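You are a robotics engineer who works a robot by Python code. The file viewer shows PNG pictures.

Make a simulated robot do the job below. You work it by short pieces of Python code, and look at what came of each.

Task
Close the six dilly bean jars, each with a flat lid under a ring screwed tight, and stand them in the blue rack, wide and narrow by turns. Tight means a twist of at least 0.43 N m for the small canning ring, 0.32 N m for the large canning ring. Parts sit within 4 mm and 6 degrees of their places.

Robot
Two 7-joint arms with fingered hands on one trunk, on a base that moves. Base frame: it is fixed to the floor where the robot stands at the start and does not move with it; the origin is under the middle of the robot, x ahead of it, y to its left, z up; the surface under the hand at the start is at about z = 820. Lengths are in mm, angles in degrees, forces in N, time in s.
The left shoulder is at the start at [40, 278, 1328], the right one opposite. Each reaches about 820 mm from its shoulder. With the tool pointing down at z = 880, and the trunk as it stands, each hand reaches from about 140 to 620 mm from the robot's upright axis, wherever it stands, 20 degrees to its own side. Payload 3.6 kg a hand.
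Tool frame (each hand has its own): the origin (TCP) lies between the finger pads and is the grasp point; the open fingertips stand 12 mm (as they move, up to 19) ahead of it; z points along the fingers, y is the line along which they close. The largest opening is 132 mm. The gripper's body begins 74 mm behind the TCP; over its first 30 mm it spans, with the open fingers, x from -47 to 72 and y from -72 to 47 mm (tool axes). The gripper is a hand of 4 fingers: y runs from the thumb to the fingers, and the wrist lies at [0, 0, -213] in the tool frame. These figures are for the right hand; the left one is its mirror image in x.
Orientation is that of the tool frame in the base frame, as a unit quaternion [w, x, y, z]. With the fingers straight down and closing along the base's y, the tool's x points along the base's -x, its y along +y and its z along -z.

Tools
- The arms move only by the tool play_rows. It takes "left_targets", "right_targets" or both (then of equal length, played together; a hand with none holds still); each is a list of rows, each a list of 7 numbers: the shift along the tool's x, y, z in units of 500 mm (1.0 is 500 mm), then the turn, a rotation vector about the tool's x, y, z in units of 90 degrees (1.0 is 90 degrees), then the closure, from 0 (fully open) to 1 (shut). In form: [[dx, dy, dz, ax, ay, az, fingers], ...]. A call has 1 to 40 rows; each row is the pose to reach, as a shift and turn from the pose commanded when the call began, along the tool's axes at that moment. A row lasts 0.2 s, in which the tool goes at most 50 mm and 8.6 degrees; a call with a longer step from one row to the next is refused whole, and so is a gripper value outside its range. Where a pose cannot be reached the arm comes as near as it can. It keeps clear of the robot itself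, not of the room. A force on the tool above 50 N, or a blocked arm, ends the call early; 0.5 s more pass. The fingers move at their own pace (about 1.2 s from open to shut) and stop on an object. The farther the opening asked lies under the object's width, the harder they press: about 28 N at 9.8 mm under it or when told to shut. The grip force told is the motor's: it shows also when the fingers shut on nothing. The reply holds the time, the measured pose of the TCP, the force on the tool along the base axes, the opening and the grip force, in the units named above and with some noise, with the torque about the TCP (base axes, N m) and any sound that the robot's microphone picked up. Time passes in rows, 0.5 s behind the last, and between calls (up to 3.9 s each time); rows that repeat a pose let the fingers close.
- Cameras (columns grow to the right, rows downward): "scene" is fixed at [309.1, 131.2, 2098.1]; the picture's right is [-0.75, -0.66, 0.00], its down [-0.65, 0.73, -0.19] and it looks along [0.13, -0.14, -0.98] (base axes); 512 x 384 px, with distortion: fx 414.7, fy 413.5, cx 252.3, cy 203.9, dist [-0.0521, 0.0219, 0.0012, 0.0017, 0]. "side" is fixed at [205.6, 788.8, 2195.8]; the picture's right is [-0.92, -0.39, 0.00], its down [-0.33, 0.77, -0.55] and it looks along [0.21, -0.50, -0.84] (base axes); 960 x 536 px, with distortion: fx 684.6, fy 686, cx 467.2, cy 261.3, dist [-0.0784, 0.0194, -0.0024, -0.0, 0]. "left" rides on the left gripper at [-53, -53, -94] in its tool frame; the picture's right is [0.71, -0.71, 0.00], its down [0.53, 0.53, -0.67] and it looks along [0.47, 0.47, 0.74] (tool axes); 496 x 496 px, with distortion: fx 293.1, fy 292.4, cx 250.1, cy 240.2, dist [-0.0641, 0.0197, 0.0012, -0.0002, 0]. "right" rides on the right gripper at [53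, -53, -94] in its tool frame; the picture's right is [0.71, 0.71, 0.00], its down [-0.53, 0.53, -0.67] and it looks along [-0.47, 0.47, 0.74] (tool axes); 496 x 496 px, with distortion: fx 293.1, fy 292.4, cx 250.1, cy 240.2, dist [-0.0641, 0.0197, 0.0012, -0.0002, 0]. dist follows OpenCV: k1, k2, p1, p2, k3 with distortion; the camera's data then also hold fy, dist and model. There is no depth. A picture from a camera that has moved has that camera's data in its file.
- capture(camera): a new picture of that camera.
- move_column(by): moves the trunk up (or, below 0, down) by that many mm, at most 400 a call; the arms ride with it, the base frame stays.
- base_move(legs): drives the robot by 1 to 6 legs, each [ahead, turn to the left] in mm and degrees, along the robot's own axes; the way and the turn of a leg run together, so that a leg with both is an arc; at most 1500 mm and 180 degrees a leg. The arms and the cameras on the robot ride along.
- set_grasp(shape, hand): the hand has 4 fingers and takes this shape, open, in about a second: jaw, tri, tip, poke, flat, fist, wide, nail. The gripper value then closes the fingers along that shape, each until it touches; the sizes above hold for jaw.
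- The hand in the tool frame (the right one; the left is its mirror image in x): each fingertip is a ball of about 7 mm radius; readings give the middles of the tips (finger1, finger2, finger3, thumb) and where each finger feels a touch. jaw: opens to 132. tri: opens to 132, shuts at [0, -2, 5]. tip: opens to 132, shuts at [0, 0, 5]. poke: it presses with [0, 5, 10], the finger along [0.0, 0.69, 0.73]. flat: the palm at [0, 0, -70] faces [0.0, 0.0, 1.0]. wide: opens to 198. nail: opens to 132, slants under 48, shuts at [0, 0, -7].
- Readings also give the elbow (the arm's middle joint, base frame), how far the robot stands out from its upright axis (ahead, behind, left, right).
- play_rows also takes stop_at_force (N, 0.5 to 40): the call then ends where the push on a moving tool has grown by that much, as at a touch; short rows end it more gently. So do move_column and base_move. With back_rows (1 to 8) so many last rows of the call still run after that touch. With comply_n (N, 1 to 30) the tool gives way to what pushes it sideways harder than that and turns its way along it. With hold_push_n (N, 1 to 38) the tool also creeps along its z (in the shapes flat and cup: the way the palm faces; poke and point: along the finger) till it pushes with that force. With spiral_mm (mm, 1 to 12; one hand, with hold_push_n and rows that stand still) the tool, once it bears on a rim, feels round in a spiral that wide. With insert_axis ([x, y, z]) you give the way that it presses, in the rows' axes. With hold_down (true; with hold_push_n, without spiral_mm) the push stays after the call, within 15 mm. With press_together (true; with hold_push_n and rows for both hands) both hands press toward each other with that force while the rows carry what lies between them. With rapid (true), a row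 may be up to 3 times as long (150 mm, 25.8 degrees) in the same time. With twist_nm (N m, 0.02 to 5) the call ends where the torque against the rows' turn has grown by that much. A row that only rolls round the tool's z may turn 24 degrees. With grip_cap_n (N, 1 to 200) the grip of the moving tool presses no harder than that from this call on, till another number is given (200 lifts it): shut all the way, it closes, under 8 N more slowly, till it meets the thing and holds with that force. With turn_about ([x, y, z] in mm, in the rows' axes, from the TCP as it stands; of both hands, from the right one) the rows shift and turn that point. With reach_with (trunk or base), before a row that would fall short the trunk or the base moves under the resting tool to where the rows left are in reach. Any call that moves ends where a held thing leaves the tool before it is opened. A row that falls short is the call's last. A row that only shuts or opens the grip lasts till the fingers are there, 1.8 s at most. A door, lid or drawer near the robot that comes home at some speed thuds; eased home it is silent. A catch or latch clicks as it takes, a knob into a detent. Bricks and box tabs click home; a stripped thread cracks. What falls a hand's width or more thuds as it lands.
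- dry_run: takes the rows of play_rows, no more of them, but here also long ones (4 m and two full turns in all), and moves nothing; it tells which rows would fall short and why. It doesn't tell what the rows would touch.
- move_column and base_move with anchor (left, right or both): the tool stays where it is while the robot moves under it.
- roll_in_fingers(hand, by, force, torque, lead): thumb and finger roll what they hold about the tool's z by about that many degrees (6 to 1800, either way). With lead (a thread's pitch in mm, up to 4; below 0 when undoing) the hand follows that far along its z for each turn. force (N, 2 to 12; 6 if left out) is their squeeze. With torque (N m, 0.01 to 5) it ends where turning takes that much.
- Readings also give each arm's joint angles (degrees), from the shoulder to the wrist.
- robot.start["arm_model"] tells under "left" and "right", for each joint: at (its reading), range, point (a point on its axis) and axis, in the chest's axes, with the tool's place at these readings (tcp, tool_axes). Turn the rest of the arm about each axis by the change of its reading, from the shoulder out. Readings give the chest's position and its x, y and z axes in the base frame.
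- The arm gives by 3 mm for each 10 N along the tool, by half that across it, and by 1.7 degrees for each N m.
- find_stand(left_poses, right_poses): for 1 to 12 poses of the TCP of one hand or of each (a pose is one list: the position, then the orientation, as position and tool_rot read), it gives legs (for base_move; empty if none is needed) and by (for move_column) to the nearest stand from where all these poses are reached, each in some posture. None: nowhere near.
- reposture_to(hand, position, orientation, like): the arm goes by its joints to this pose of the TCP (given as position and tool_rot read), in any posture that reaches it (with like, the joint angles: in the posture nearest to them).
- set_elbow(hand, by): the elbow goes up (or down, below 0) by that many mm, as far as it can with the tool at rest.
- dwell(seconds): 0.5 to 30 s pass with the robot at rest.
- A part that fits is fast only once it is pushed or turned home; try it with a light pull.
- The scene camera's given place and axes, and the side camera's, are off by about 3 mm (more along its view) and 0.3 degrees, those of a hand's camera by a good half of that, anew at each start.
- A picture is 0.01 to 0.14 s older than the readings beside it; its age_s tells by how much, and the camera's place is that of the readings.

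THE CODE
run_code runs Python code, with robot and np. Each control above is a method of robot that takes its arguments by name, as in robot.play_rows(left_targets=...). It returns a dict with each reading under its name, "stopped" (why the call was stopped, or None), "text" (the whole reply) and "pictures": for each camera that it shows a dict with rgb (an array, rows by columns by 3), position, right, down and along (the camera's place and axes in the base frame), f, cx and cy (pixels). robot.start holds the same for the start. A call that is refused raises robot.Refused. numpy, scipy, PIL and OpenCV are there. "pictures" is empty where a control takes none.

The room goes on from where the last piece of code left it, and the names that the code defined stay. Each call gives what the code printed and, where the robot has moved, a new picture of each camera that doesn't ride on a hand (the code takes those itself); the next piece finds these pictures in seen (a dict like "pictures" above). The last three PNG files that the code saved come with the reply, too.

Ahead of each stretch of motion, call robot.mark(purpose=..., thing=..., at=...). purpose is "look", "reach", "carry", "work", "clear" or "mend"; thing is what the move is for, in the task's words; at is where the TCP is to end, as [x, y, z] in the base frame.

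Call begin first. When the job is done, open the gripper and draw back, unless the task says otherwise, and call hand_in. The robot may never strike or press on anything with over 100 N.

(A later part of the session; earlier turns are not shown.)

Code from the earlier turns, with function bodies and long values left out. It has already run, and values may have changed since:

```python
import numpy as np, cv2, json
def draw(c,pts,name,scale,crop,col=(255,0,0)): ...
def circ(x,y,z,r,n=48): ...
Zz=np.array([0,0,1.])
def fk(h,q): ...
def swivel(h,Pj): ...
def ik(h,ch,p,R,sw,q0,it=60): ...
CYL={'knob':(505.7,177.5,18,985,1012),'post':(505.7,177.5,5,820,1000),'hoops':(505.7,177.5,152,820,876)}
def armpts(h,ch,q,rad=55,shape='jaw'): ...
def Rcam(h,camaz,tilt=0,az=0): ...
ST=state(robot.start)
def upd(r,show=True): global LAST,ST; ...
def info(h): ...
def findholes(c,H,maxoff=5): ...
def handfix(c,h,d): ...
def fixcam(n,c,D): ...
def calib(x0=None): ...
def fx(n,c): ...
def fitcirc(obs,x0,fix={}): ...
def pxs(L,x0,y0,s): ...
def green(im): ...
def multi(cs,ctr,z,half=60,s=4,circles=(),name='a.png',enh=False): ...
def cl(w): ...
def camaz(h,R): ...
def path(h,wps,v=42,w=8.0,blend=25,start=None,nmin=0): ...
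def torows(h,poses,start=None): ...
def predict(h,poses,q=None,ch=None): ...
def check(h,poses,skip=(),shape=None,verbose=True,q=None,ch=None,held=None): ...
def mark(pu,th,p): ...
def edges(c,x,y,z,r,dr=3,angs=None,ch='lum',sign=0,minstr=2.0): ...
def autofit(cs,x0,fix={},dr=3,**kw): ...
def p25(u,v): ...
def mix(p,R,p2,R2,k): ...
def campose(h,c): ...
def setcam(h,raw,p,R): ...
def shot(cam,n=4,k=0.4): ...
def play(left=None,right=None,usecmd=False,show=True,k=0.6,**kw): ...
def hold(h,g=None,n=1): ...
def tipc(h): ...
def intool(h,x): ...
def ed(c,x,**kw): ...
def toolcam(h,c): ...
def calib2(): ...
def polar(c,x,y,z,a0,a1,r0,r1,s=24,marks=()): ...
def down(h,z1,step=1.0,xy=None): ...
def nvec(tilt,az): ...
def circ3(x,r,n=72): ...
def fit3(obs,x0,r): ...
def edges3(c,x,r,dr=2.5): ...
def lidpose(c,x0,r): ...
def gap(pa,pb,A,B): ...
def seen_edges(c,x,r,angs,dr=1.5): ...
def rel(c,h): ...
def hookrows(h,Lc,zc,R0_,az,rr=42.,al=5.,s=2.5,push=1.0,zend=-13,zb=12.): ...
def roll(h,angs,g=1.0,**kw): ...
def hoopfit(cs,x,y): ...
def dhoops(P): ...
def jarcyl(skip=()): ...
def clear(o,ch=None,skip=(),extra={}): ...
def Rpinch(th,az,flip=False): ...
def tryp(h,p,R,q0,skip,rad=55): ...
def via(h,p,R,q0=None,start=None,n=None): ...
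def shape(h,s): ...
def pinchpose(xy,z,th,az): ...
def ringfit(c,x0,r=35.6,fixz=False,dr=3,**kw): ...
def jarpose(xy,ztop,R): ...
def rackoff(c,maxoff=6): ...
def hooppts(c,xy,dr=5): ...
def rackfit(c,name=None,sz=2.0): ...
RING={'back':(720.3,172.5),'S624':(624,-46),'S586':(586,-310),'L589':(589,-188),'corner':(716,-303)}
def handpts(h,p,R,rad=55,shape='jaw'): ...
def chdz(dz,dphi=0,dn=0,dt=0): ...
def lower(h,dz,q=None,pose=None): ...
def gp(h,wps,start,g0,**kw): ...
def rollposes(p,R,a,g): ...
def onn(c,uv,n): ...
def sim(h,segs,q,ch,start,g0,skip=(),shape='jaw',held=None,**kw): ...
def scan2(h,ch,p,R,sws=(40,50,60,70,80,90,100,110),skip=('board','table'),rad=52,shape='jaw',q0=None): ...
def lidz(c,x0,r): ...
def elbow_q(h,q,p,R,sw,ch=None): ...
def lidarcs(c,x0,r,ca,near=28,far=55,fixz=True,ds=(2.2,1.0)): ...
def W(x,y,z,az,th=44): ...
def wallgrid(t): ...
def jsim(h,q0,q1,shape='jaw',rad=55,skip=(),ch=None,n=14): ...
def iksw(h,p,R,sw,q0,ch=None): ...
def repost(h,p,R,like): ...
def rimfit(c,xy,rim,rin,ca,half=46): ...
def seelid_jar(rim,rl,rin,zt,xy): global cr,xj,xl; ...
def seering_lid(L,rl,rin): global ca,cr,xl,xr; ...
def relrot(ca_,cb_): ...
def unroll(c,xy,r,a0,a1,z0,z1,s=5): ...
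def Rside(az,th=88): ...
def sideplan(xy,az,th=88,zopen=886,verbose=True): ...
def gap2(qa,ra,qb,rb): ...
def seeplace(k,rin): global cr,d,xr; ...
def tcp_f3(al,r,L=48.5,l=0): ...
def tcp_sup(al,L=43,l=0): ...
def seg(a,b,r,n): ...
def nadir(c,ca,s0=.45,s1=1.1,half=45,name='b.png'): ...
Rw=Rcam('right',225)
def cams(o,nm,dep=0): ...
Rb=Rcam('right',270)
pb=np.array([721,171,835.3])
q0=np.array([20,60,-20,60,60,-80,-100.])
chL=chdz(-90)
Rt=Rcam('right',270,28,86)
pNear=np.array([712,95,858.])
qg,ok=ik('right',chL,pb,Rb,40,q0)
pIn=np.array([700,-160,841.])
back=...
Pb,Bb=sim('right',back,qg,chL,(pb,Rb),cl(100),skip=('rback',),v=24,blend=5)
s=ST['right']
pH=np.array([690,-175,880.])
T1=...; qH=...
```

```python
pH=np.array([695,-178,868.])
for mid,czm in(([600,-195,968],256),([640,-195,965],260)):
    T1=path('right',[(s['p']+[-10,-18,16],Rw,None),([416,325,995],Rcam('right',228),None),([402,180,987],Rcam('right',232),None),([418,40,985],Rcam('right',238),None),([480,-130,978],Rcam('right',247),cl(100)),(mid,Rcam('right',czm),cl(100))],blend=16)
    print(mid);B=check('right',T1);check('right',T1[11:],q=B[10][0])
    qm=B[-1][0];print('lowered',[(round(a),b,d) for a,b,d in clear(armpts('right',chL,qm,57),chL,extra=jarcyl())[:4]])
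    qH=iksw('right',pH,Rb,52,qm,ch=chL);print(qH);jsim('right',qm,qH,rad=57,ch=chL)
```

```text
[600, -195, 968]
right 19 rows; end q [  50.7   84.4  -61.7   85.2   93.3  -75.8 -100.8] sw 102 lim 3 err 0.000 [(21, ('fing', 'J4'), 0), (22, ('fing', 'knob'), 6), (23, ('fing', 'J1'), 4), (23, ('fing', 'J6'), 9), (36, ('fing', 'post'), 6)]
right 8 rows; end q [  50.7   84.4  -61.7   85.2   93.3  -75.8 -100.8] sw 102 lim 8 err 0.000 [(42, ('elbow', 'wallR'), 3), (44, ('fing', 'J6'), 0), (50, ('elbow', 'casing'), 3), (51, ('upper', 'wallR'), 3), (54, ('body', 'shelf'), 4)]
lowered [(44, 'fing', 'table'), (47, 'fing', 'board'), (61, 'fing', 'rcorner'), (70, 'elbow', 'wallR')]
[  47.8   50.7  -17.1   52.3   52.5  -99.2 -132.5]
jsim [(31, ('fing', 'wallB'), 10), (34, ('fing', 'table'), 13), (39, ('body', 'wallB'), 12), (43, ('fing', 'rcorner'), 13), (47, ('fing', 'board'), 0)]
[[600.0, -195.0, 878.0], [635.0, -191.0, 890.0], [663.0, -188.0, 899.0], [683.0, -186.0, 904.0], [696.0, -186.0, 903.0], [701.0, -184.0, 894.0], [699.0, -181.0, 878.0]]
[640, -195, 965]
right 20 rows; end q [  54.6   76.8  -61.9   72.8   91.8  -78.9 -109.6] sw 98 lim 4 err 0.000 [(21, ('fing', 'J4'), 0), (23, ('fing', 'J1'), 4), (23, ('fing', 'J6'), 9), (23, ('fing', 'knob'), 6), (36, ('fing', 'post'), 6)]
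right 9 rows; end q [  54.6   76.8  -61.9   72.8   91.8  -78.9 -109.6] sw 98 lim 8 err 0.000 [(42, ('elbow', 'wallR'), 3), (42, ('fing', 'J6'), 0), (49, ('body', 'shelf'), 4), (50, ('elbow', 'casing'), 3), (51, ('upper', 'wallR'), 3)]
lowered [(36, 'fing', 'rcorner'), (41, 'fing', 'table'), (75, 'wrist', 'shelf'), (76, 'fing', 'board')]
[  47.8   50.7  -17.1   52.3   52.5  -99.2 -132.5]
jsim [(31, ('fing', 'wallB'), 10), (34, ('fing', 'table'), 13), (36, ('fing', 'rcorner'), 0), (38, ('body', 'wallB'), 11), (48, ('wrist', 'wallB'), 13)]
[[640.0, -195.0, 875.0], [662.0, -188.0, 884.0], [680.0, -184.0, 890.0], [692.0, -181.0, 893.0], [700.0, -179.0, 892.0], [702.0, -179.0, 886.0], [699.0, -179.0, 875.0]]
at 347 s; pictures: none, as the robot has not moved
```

```python
mid,czm=[600,-195,974],256
T1=path('right',[(s['p']+[-10,-18,16],Rw,None),([416,325,995],Rcam('right',228),None),([402,180,987],Rcam('right',232),None),([418,40,985],Rcam('right',238),None),([480,-130,980],Rcam('right',247),cl(100)),(mid,Rcam('right',czm),cl(100))],blend=16)
mark('reach','small canning ring',pb)
r=play(right=T1)
assert not r['stopped']
print([(round(a),b,d) for a,b,d in clear(armpts('right',chL,ST['right']['q'],57),chL,extra=jarcyl())[:4]])
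r=upd(robot.move_column(by=-90));info('right');info('left');print(ST['ch'][0],chL[0],ST['stand'])
qH=iksw('right',pH,Rb,51,ST['right']['q']);jsim('right',ST['right']['q'],qH,rad=57)
```

```text
t=351.7   {"right joints allow a turn about the tool's z of": [270.0, -70.0]}
   off [ 3.9 -0.7 -1. ] right p [ 602.3 -195.4  973.4] tilt 0.4 q [  53.3   85.2  -63.6   84.6   95.3  -76.4 -101.8] sw 103 w 97.2 g 0.1 F [-0.   0.1  0.7] M [ 0.02  0.01 -0.01] [(69, 'elbow', 'wallR'), (74, 'upper', 'wallR')]
[(55, 'fing', 'table'), (59, 'fing', 'board'), (65, 'fing', 'rcorner'), (70, 'elbow', 'wallR')]
t=353.5   {}
right p [ 601.7 -193.5  883.7] tilt 0.3 q [  37.3   80.1  -37.7   85.8   85.4  -85.7 -100.8] sw 88 w 97.2 g 0.2 F [-0.   0.1 -0.2] M [ 0.02  0.04 -0.02] [(50, 'fing', 'table'), (54, 'fing', 'board')]
left p [648.8 547.3 914.8] tilt 10.1 q [ 80.5  37.6 -70.5  57.8 -84.2  82.6 -18.5] sw 89 w 107.1 g 0.1 F [ 0.1 -0.3 -0.3] M [ 0.02  0.   -0.01] [(33, 'cam', 'wallB'), (50, 'fing', 'J5')]
[  97.4  277.7 1146.4] [  92.3  277.3 1147.9] (np.float64(90.08422118694538), np.float64(276.0271781784205), 8.15, -165.19999999999982)
jsim [(34, ('fing', 'table'), 13), (36, ('fing', 'wallB'), 13), (40, ('body', 'wallB'), 13), (42, ('fing', 'rcorner'), 12), (47, ('wrist', 'wallB'), 13)]
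[[602.0, -194.0, 884.0], [628.0, -196.0, 889.0], [650.0, -197.0, 892.0], [667.0, -197.0, 893.0], [680.0, -195.0, 890.0], [689.0, -191.0, 883.0], [694.0, -183.0, 874.0]]
at 354 s; pictures: scene, side
```

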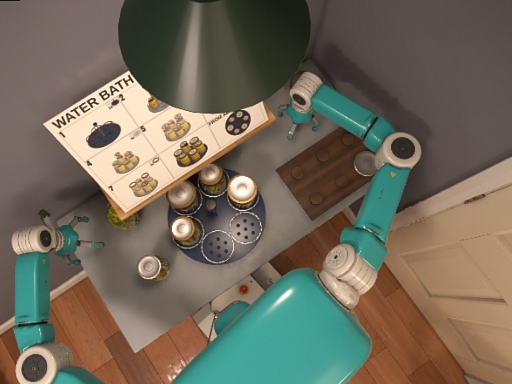

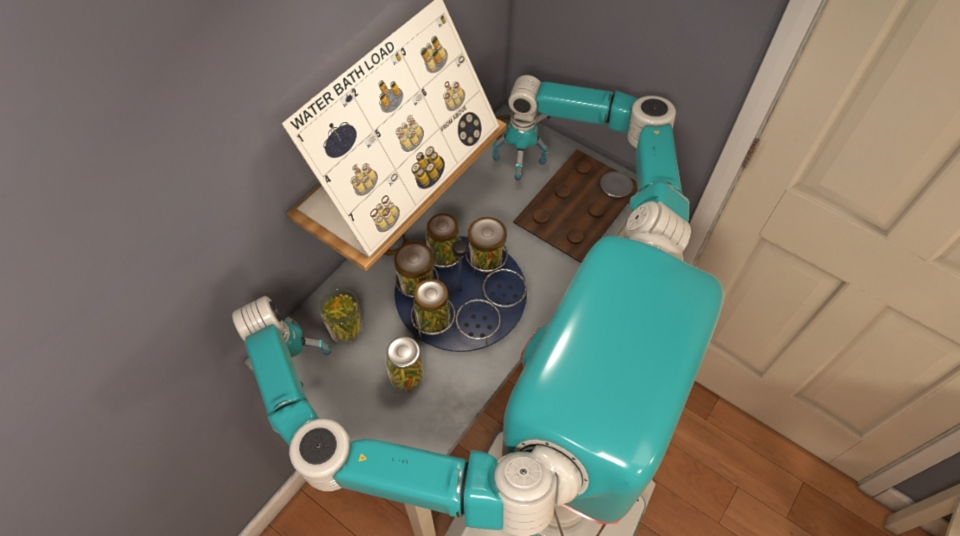

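```python
repost('right',pH,Rb,qH)
cr=shot('right',8)
wl=np.array([[781,t,822] for t in range(-380,600,15)],float)
draw(cr,np.vstack([wl,circ(721,171,838,35),circ(713,-303.5,838,44)]),'a.png',2.4,(0,0,496,420))
cS=shot('side',6);cC=shot('scene',6)
def drawarm(c,h,name,scale,crop):
    o=armpts(h,ST['ch'],ST[h]['q'],ST[h]['w']/2+7);Pj=ST['ch'][0]+fk(h,ST[h]['q'])[2]@ST['ch'][1].T;A=fk(h,ST[h]['q'])[3]@ST['ch'][1].T
    a=A[5];u=np.cross(a,Zz);u/=np.linalg.norm(u);v=np.cross(a,u);an=np.linspace(0,2*np.pi,30)
    ring=37*(np.outer(np.cos(an),u)+np.outer(np.sin(an),v))
    return draw(c,np.vstack([Pj[5]+ring+37*a,Pj[5]+ring-37*a,Pj[3:]]),name,scale,crop)
drawarm(cS,'right','b.png',8,(470,50,590,160));drawarm(cC,'right','c.png',10,(270,30,370,130));
```

```text
t=355.1   {}
right p [ 694.7 -178.1  868.2] tilt 0.2 q [  47.2   51.6  -15.5   55.2   52.4 -100.5 -131.6] sw 51 w 97.3 g 0.1 F [ 0.1 -0.1 -0.1] M [-0.01 -0.01 -0.02] [(35, 'fing', 'table'), (37, 'fing', 'wallB')]
at 355 s; pictures: scene, side, a.png, b.png, c.png
```

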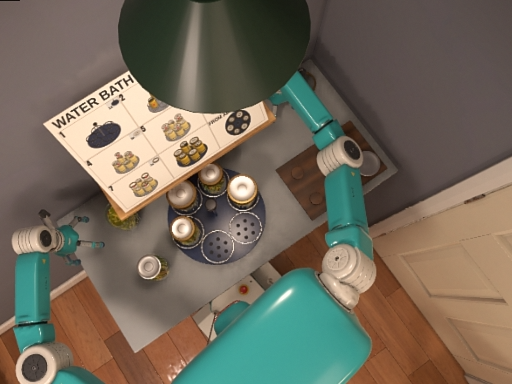

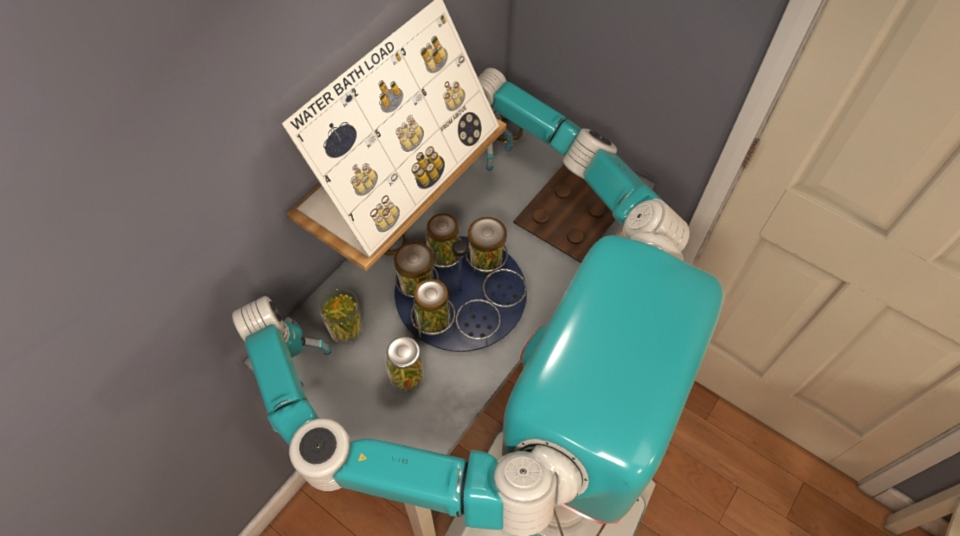

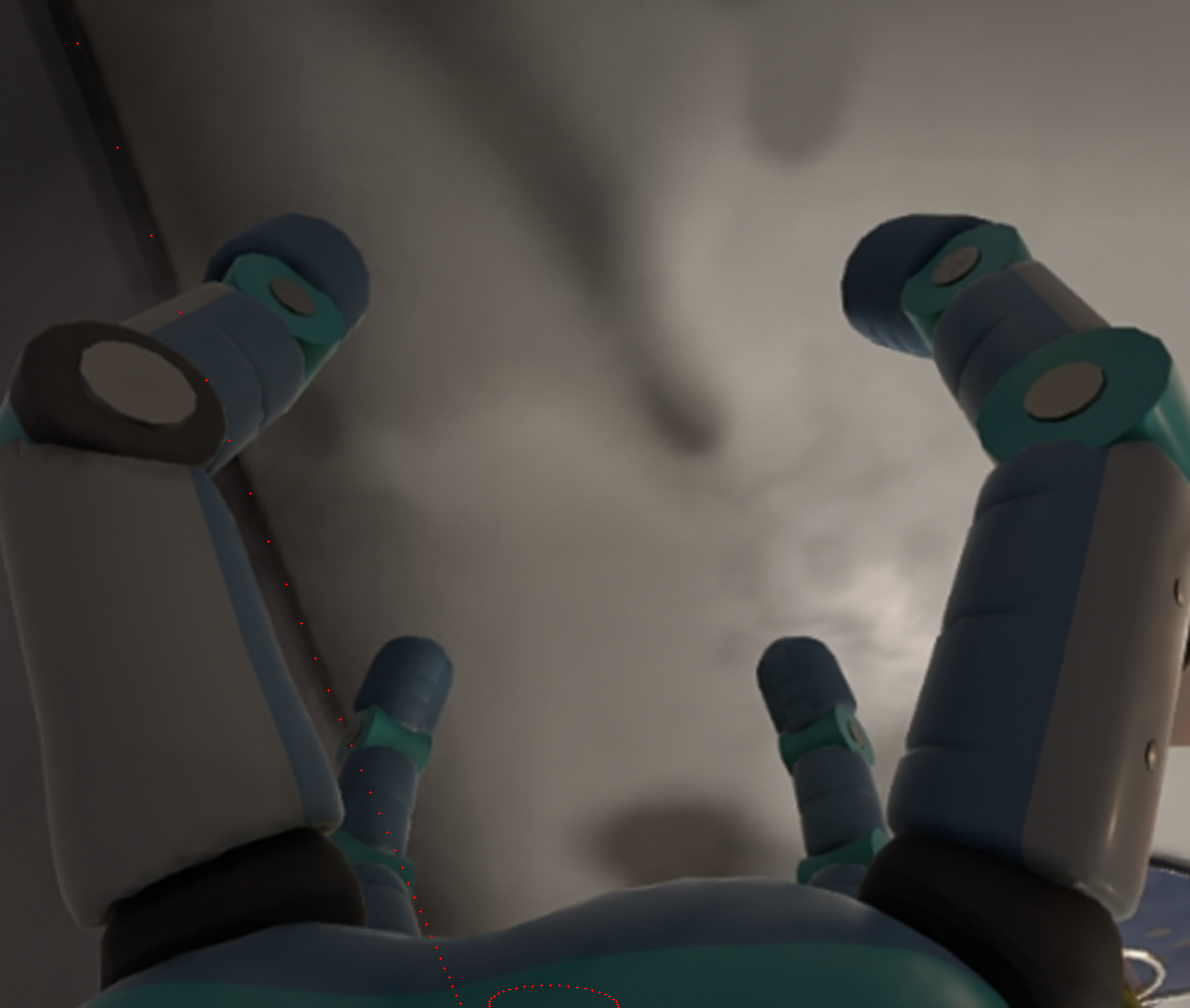

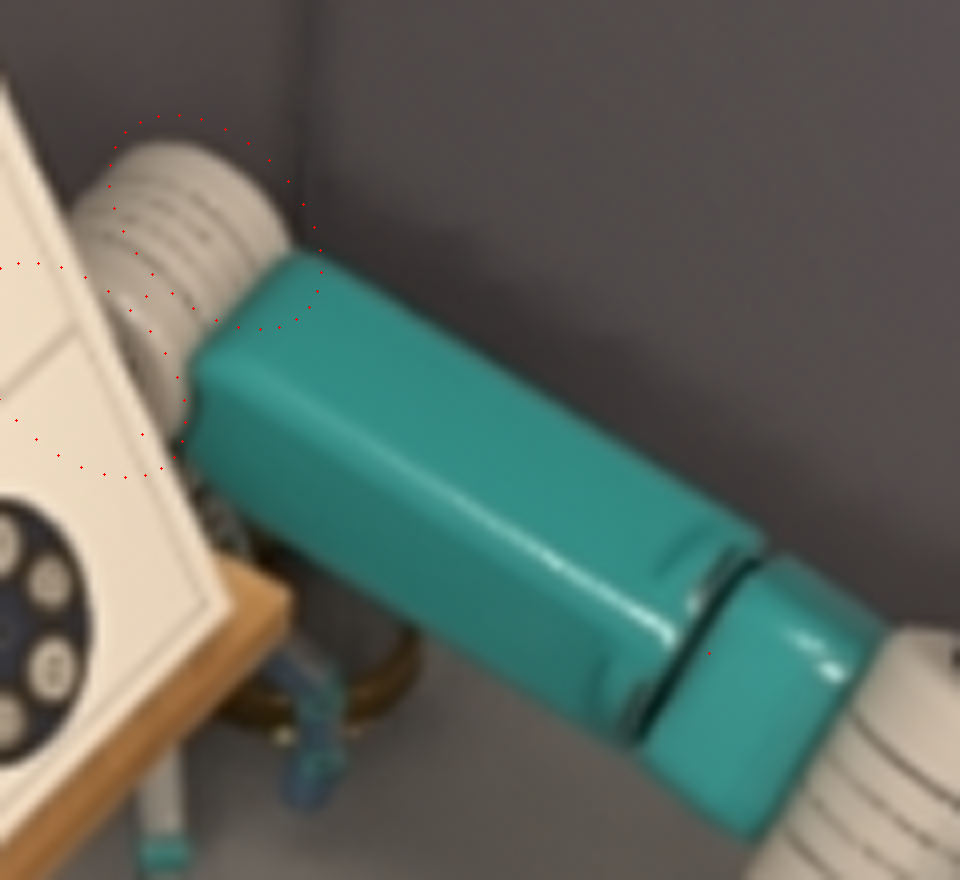

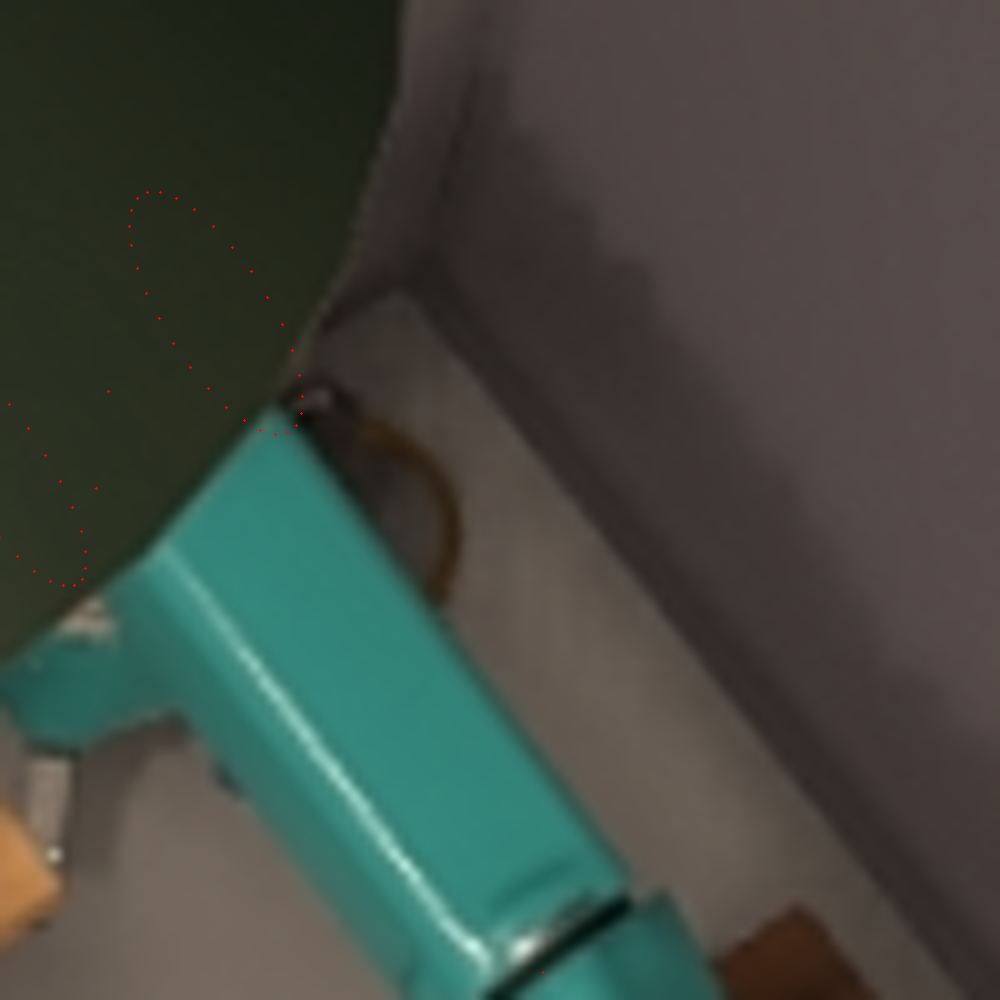

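```python
P2=path('right',[([699,-162,844],Rb,None),([701,-142,840],Rb,None)],v=14,blend=5);B=check('right',P2)
play(right=P2)
s=ST['right'];print(s['pm'],s['tips'])
P3=path('right',[([706,-40,840.3],Rb,None),([713,52,840.3],Rb,cl(100))],v=15,blend=5);B=check('right',P3)
print(np.array([np.r_[x,swivel('right',fk('right',x)[2])] for x,_ in B]).round()[::3])
cr=shot('right',6);draw(cr,np.vstack([wl,circ(721,171,838,35)]),'a.png',2,(0,0,496,420));
```

```text
right 6 rows; end q [  46.9   47.1  -17.2   55.2   50.6  -98.  -128.3] sw 50 lim 15 err 0.000 [(6, ('fing', 'table'), 5), (30, ('fing', 'wallB'), 5), (34, ('body', 'wallB'), 5), (35, ('wrist', 'shelf'), 5), (40, ('wrist', 'wallB'), 5)]
t=356.6   {"right joints allow a turn about the tool's z of": [340.0, -50.0]}
   off [0.1 0.8 1.4] right p [ 701.  -141.5  840.8] tilt 0.2 q [  46.8   47.4  -17.1   55.7   51.   -98.2 -128.1] sw 51 w 97.3 g 0.1 F [-0.6  0.  -0.8] M [-0.   -0.02  0.01] [(8, 'fing', 'table'), (31, 'fing', 'wallB')]
[ 701.1 -141.2  841.4] [[ 55.7  -0.3   6.4]
 [ -0.9  55.3   6.4]
 [-55.9   0.2   5.7]
 [ -0.1 -56.3   5.2]]
right 15 rows; end q [  54.8   30.1  -24.1   58.9   44.8 -101.4 -108.6] sw 45 lim 13 err 0.000 [(6, ('fing', 'table'), 14), (15, ('wrist', 'shelf'), 12), (18, ('fing', 'wallB'), 14), (19, ('fore', 'shelf'), 5), (21, ('wrist', 'wallB'), 14)]
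[[  47.   47.  -17.   56.   51.  -98. -127.   50.]
 [  48.   44.  -19.   60.   50. -100. -122.   49.]
 [  49.   40.  -20.   62.   48. -101. -117.   48.]
 [  51.   36.  -22.   62.   47. -102. -113.   46.]
 [  54.   32.  -23.   60.   45. -102. -110.   45.]]
at 357 s; pictures: scene, side, a.png
```

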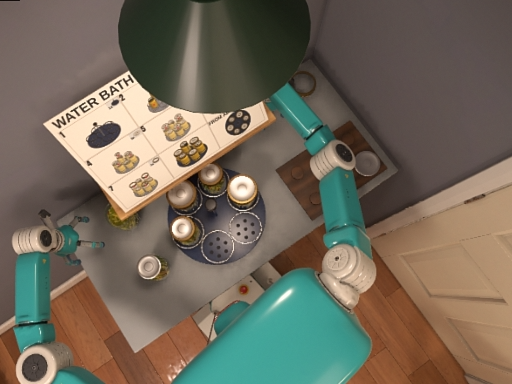

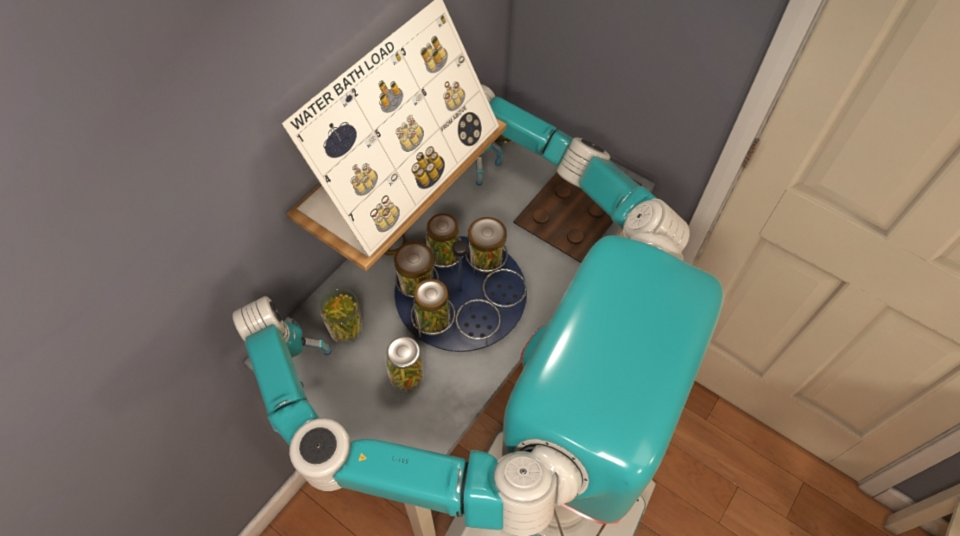

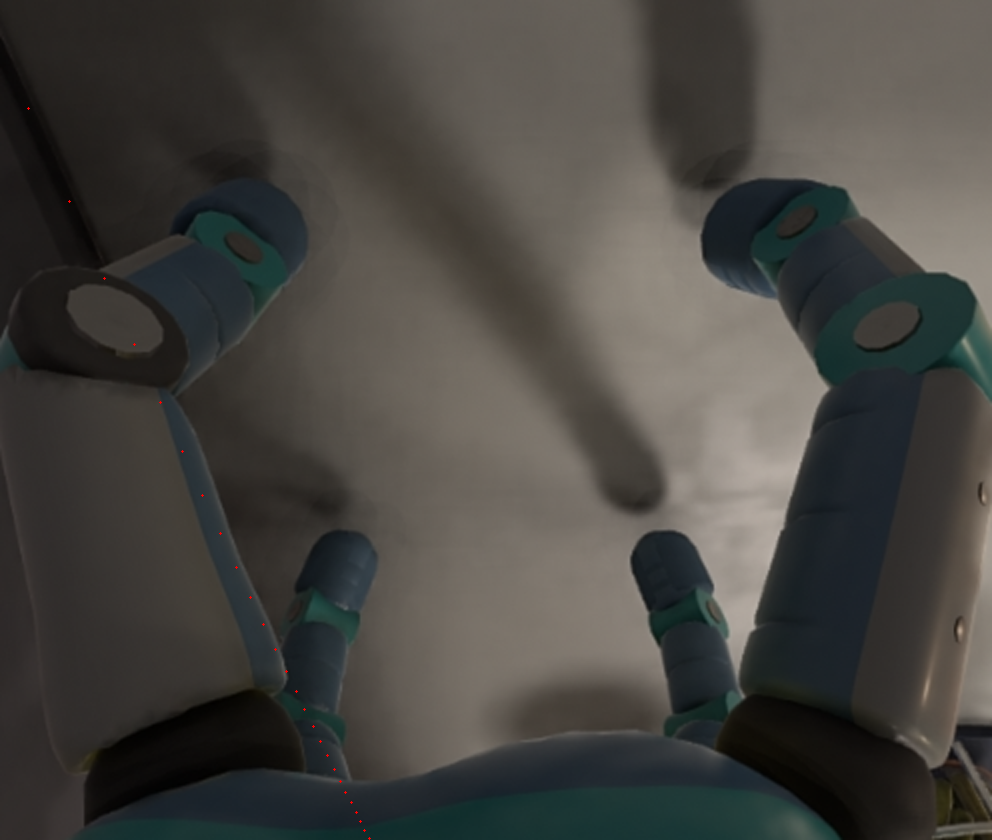

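```python
P3=path('right',[([705,-50,840],Rb,None)],v=9);B=check('right',P3)
r=play(right=P3)
s=ST['right'];print(s['pm'])
P4=path('right',[([714,62,840.3],Rb,cl(104))],v=16);B=check('right',P4)
```

```text
right 12 rows; end q [  48.9   40.1  -20.    61.7   48.3 -101.  -117. ] sw 48 lim 14 err 0.000 [(6, ('fing', 'table'), 11), (15, ('wrist', 'shelf'), 4), (19, ('fore', 'shelf'), 8), (26, ('fing', 'wallB'), 11), (30, ('body', 'wallB'), 11)]
t=359.4   {"right joints allow a turn about the tool's z of": [330.0, -60.0]}
   off [ 2.2  0.6 -1.6] right p [706.3 -49.6 839. ] tilt 0.2 q [  49.1   40.1  -20.2   61.3   48.6 -100.8 -117.1] sw 48 w 97.3 g 0.1 F [-0.3 -0.2  0.1] M [0.02 0.   0.  ] [(6, 'fing', 'table'), (15, 'wrist', 'shelf')]
[707.2 -49.4 838.4]
right 9 rows; end q [  55.6   29.1  -24.7   58.1   44.7 -101.1 -107.9] sw 45 lim 14 err 0.000 [(5, ('fing', 'table'), 0), (15, ('wrist', 'shelf'), 8), (17, ('fing', 'wallB'), 8), (19, ('fore', 'shelf'), 8), (20, ('wrist', 'wallB'), 8)]
at 359 s; pictures: scene, side
```

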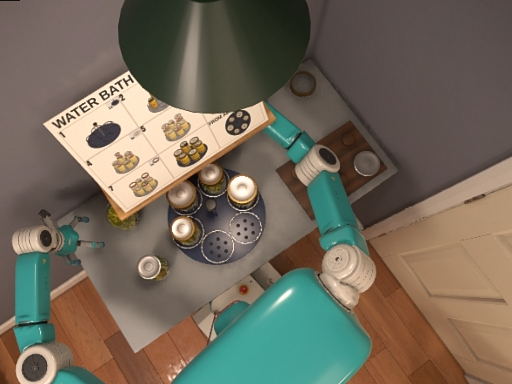

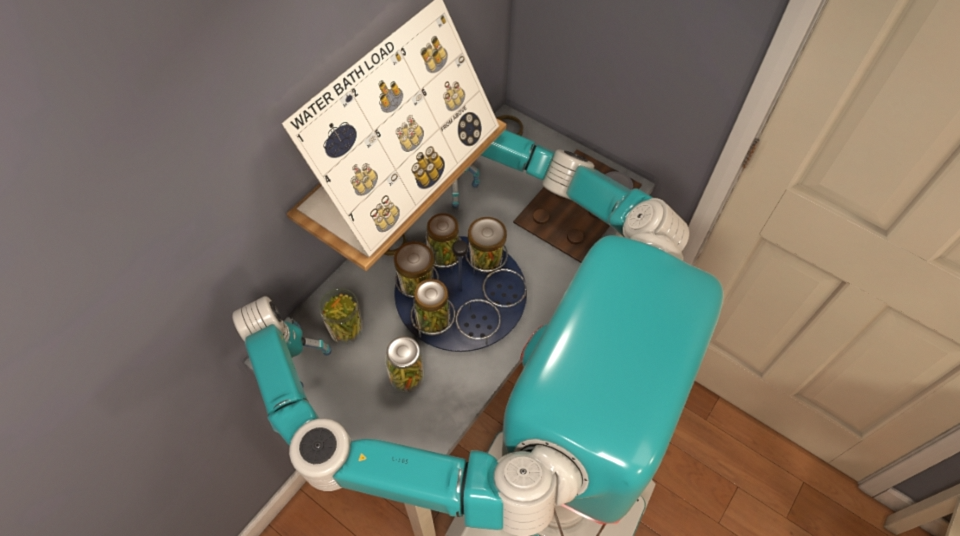

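```python
P4=path('right',[([712,65,840.5],Rb,cl(104))],v=16)
r=play(right=P4)
cr=shot('right',10)
x,n_,e_=autofit([cr],[721,171,838,28.5],{2:838,3:28.5},ch='rb',sign=1,dr=5);print(x,n_,e_)
draw(cr,np.vstack([wl,circ(*x),circ(x[0],x[1],822,35.3)]),'a.png',2,(0,0,496,420));
g=(np.clip(cr['rgb'].astype(float)/255,0,1)**.6*255).astype(np.uint8)
draw({**cr,'rgb':g},np.vstack([wl,circ(*x),circ(x[0],x[1],822,35.3),circ(x[0],x[1],838,35.3)]),'b.png',6,(150,280,330,400));
```

```text
t=361.5   {"right joints allow a turn about the tool's z of": [320.0, -70.0]}
   off [-1.6 -0.3  0.4] right p [711.1  64.8 840.7] tilt 0.1 q [  55.2   29.4  -24.8   59.7   45.1 -101.6 -107. ] sw 45 w 103.2 g 0.1 F [0.5 0.1 0.4] M [ 0.01 -0.04 -0.02] [(9, 'fing', 'table'), (12, 'wrist', 'shelf')]
[722.6 171.2 838.   28.5] [31] 0.6
at 362 s; pictures: scene, side, a.png, b.png
```

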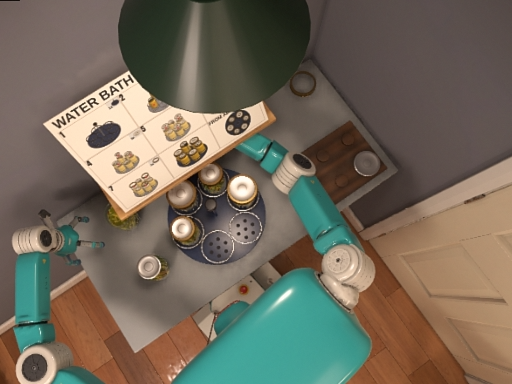

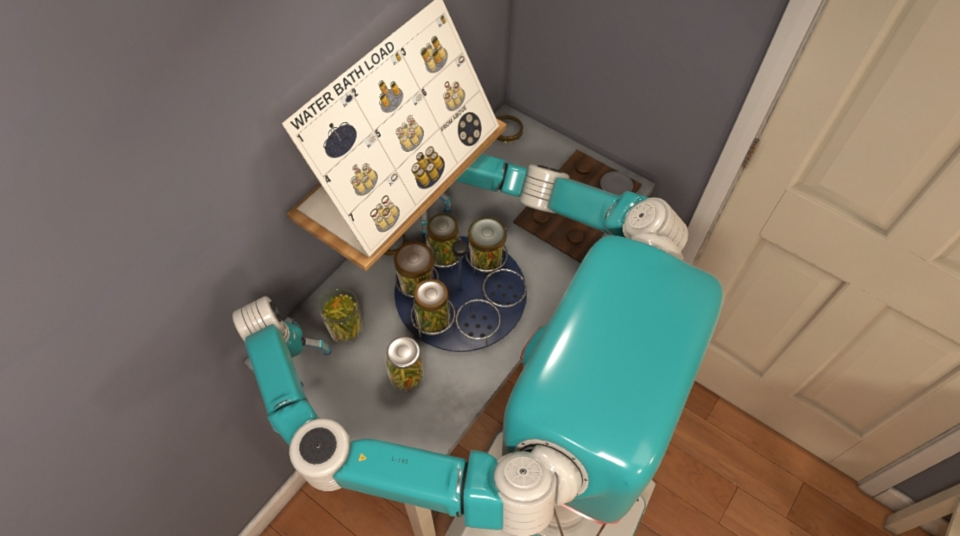

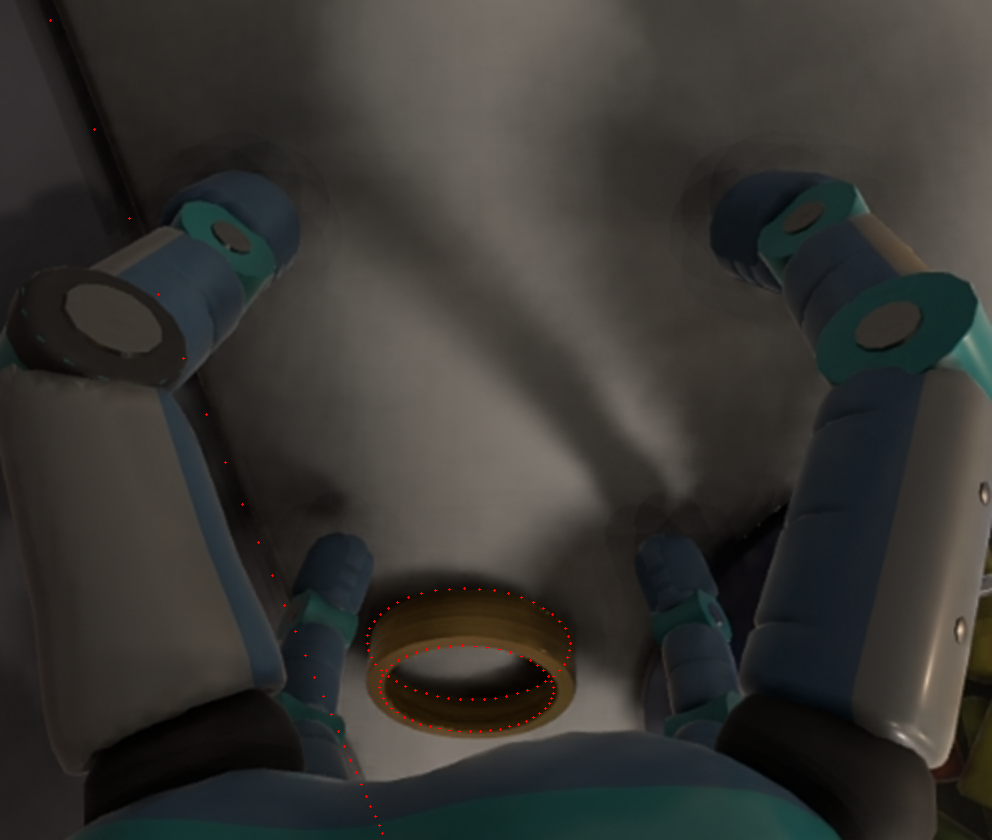

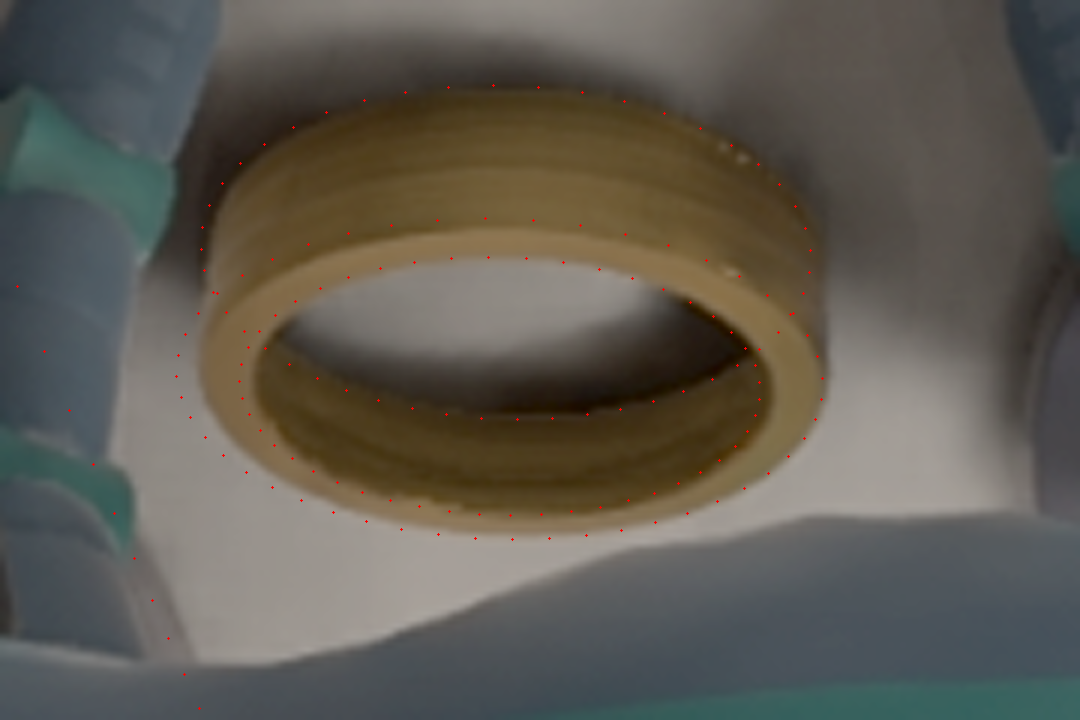

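```python
pb=np.array([721.2,171.2,835.6])
def lin(wps,step):
    out=[];p0=ST['right']['p']
    for p1,g in wps:
        n=max(1,int(np.ceil(np.linalg.norm(np.array(p1)-p0)/step)))
        out+=[(p0+(np.array(p1)-p0)*k/n,Rb,g) for k in range(1,n+1)];p0=np.array(p1,float)
    return out
P5=lin([([720.3,84,840.3],cl(115)),([720.6,143,839.5],cl(115)),([721,158,838],cl(104)),(pb+[0,0,.7],cl(88))],7)
B=check('right',P5,skip=('table',));print(B[-1][0])
r=play(right=P5,stop_at_force=6)
cr=shot('right',10);x,n_,e_=autofit([cr],[*pb[:2],838,28.5],{3:28.5},ch='rb',sign=1);print(x,n_,e_,intool('right',x),tipc('right'))
g=(np.clip(cr['rgb'].astype(float)/255,0,1)**.6*255).astype(np.uint8)
draw({**cr,'rgb':g},np.vstack([circ(*x),circ(x[0],x[1],822,35.3)]),'a.png',3,(90,40,420,330));
```

```text
right 18 rows; end q [  65.8   15.9  -28.7   41.6   41.7  -95.3 -103.8] sw 43 lim 14 err 0.000 [(3, ('fing', 'rback'), 13), (8, ('fing', 'wallB'), 12), (12, ('fing', 'plate'), 11), (12, ('wrist', 'wallB'), 17), (14, ('body', 'wallB'), 17)]
[  65.8   15.9  -28.7   41.6   41.7  -95.3 -103.8]
t=366.4   {"right joints allow a turn about the tool's z of": [300.0, -70.0]}
   off [ 0.  -1.3 -0.9] right p [721.2 170.4 835.8] tilt 0.2 q [  65.7   16.   -28.8   42.2   41.8  -95.9 -103.5] sw 43 w 89.5 g 2.2 F [-0.5 -0.5 -0.1] M [-0.02 -0.   -0.02] [(3, 'fing', 'table'), (7, 'fing', 'rback')]
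[722.1 172.7 836.5  28.5] [60] 0.4 [-2.6  1.1 -0.5] [-0.3 -0.9 50.6  5.6]
at 366 s; pictures: scene, side, a.png
```

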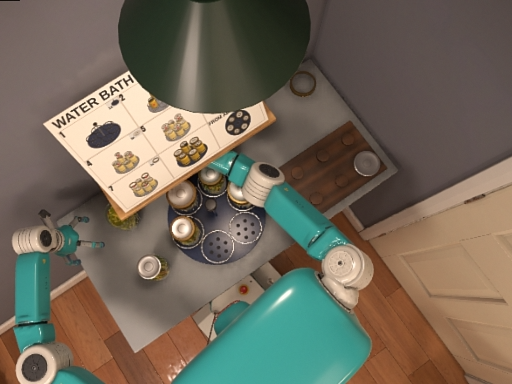

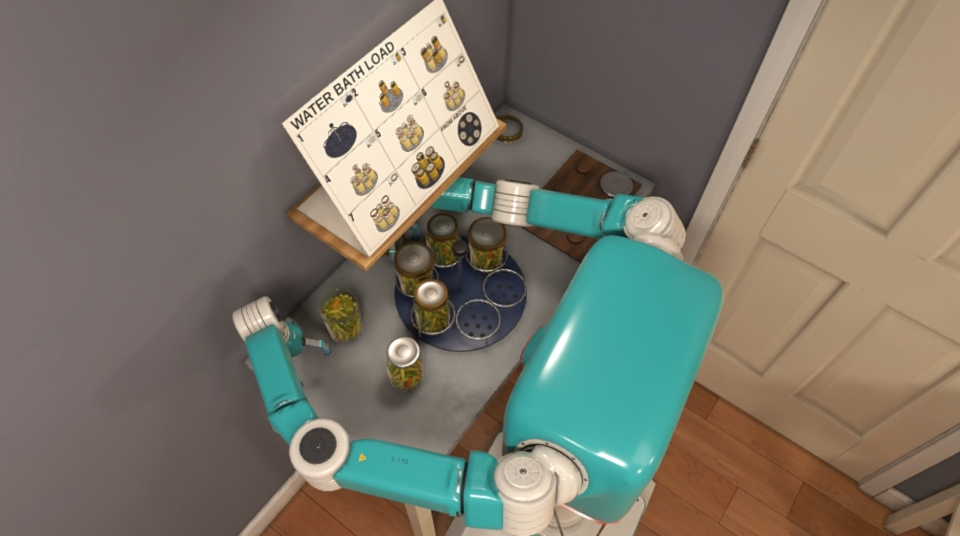

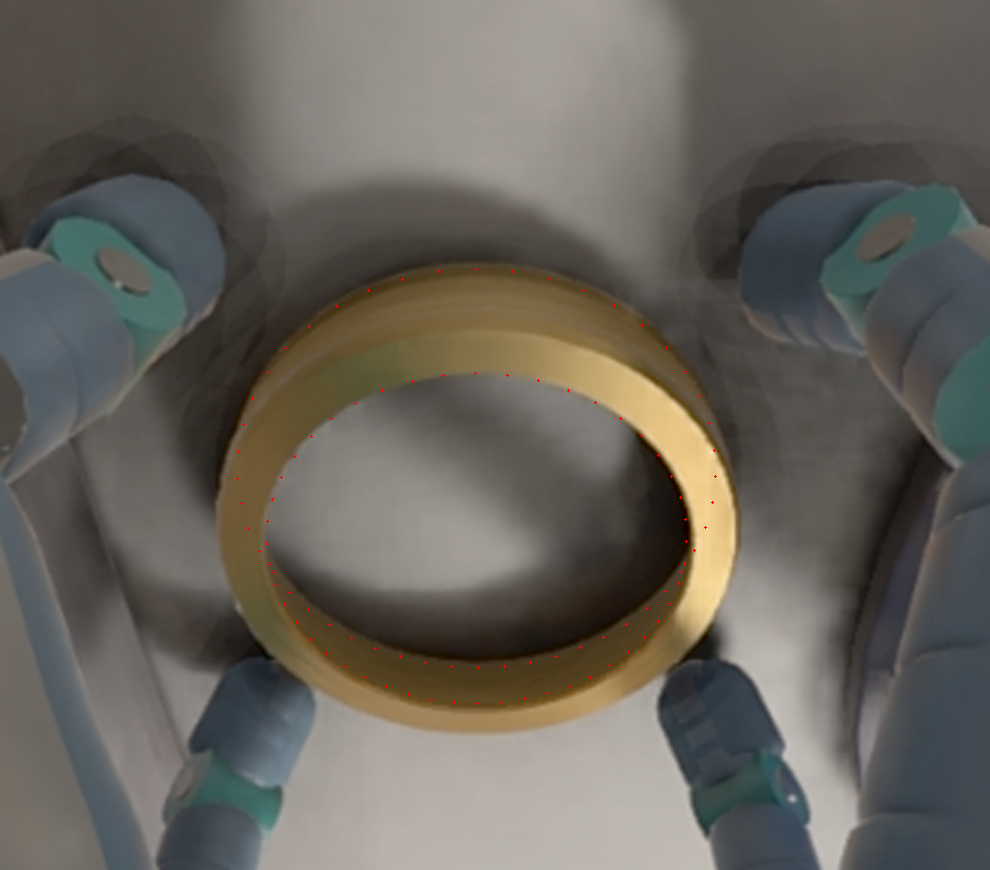

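```python
pg=ST['right']['p']+[.7,1.2,-.9]
play(right=[(pg,Rb,cl(78)),(pg,Rb,1.),(pg,Rb,1.)],grip_cap_n=200)
cr=shot('right',8);x,n_,e_=autofit([cr],[*pg[:2],838,28.5],{3:28.5},ch='rb',sign=1);print(x,n_,e_,intool('right',x),tipc('right'))
g=(np.clip(cr['rgb'].astype(float)/255,0,1)**.6*255).astype(np.uint8)
draw({**cr,'rgb':g},np.vstack([circ(*x)]),'a.png',3,(90,40,420,330));
CYL.pop('rback');RING.pop('back')
p=ST['right']['p']
P6=path('right',[(p+[-2,-5,5.5],Rb,None),([710,90,841],Rb,None),([703,-60,841],Rb,None),([697,-150,841],Rb,None),([680,-180,850],Rb,None),([610,-195,885],Rcam('right',278),None)],v=22,blend=5)
B=check('right',[(a,b,cl(65)) for a,b,c in P6],skip=('table',));print(np.array([np.r_[t[0],swivel('right',fk('right',x)[2])] for (x,_),t in zip(B,P6)]).round())
```

```text
t=367.9   {'left_mean force': [-0.33, 0.0, 0.29], 'right_mean force': [-0.41, -0.24, 0.16], 'right_touch': [[36.1, 0.3, 4.6], [0.8, 35.1, 4.8], [-35.8, -0.2, 5.7], [-0.3, -35.9, 5.2]], "right joints allow a turn about the tool's z of": [300.0, -70.0]}
   off [-0.9  0.3 -0.3] right p [721.2 171.5 834.8] tilt 0.1 q [  65.6   16.   -28.7   42.2   41.9  -95.5 -103.5] sw 43 w 64.8 g 27.7 F [-0.1 -0.4 -0.3] M [-0.   -0.03 -0.04] [(-4, 'fing', 'rback'), (2, 'fing', 'table')]
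[721.1 172.5 837.   28.5] [59] 0.5 [-0.6  0.7 -2.1] [ 0.1 -0.3 38.8  5.1]
right 22 rows; end q [  28.4   61.4   -7.    82.7   62.5 -105.8 -129.3] sw 58 lim 9 err 0.000 [(14, ('wrist', 'shelf'), 4), (14, ('wrist', 'wallB'), 0), (16, ('body', 'wallB'), 0), (18, ('fing', 'wallB'), 0), (18, ('fore', 'shelf'), 1)]
[[ 719.  164.  840.   43.]
 [ 716.  144.  841.   43.]
 [ 714.  123.  841.   43.]
 [ 711.  102.  841.   44.]
 [ 710.   81.  841.   44.]
 [ 709.   59.  841.   45.]
 [ 708.   38.  841.   46.]
 [ 707.   17.  841.   46.]
 [ 706.   -5.  841.   47.]
 [ 705.  -26.  841.   48.]
 [ 704.  -47.  841.   48.]
 [ 702.  -69.  841.   49.]
 [ 701.  -90.  841.   50.]
 [ 700. -111.  841.   51.]
 [ 698. -133.  841.   51.]
 [ 695. -153.  842.   52.]
 [ 685. -172.  847.   53.]
 [ 669. -182.  855.   54.]
 [ 650. -186.  865.   55.]
 [ 632. -190.  874.   57.]
 [ 617. -193.  881.   58.]
 [ 610. -195.  885.   58.]]
at 368 s; pictures: scene, side, a.png
```

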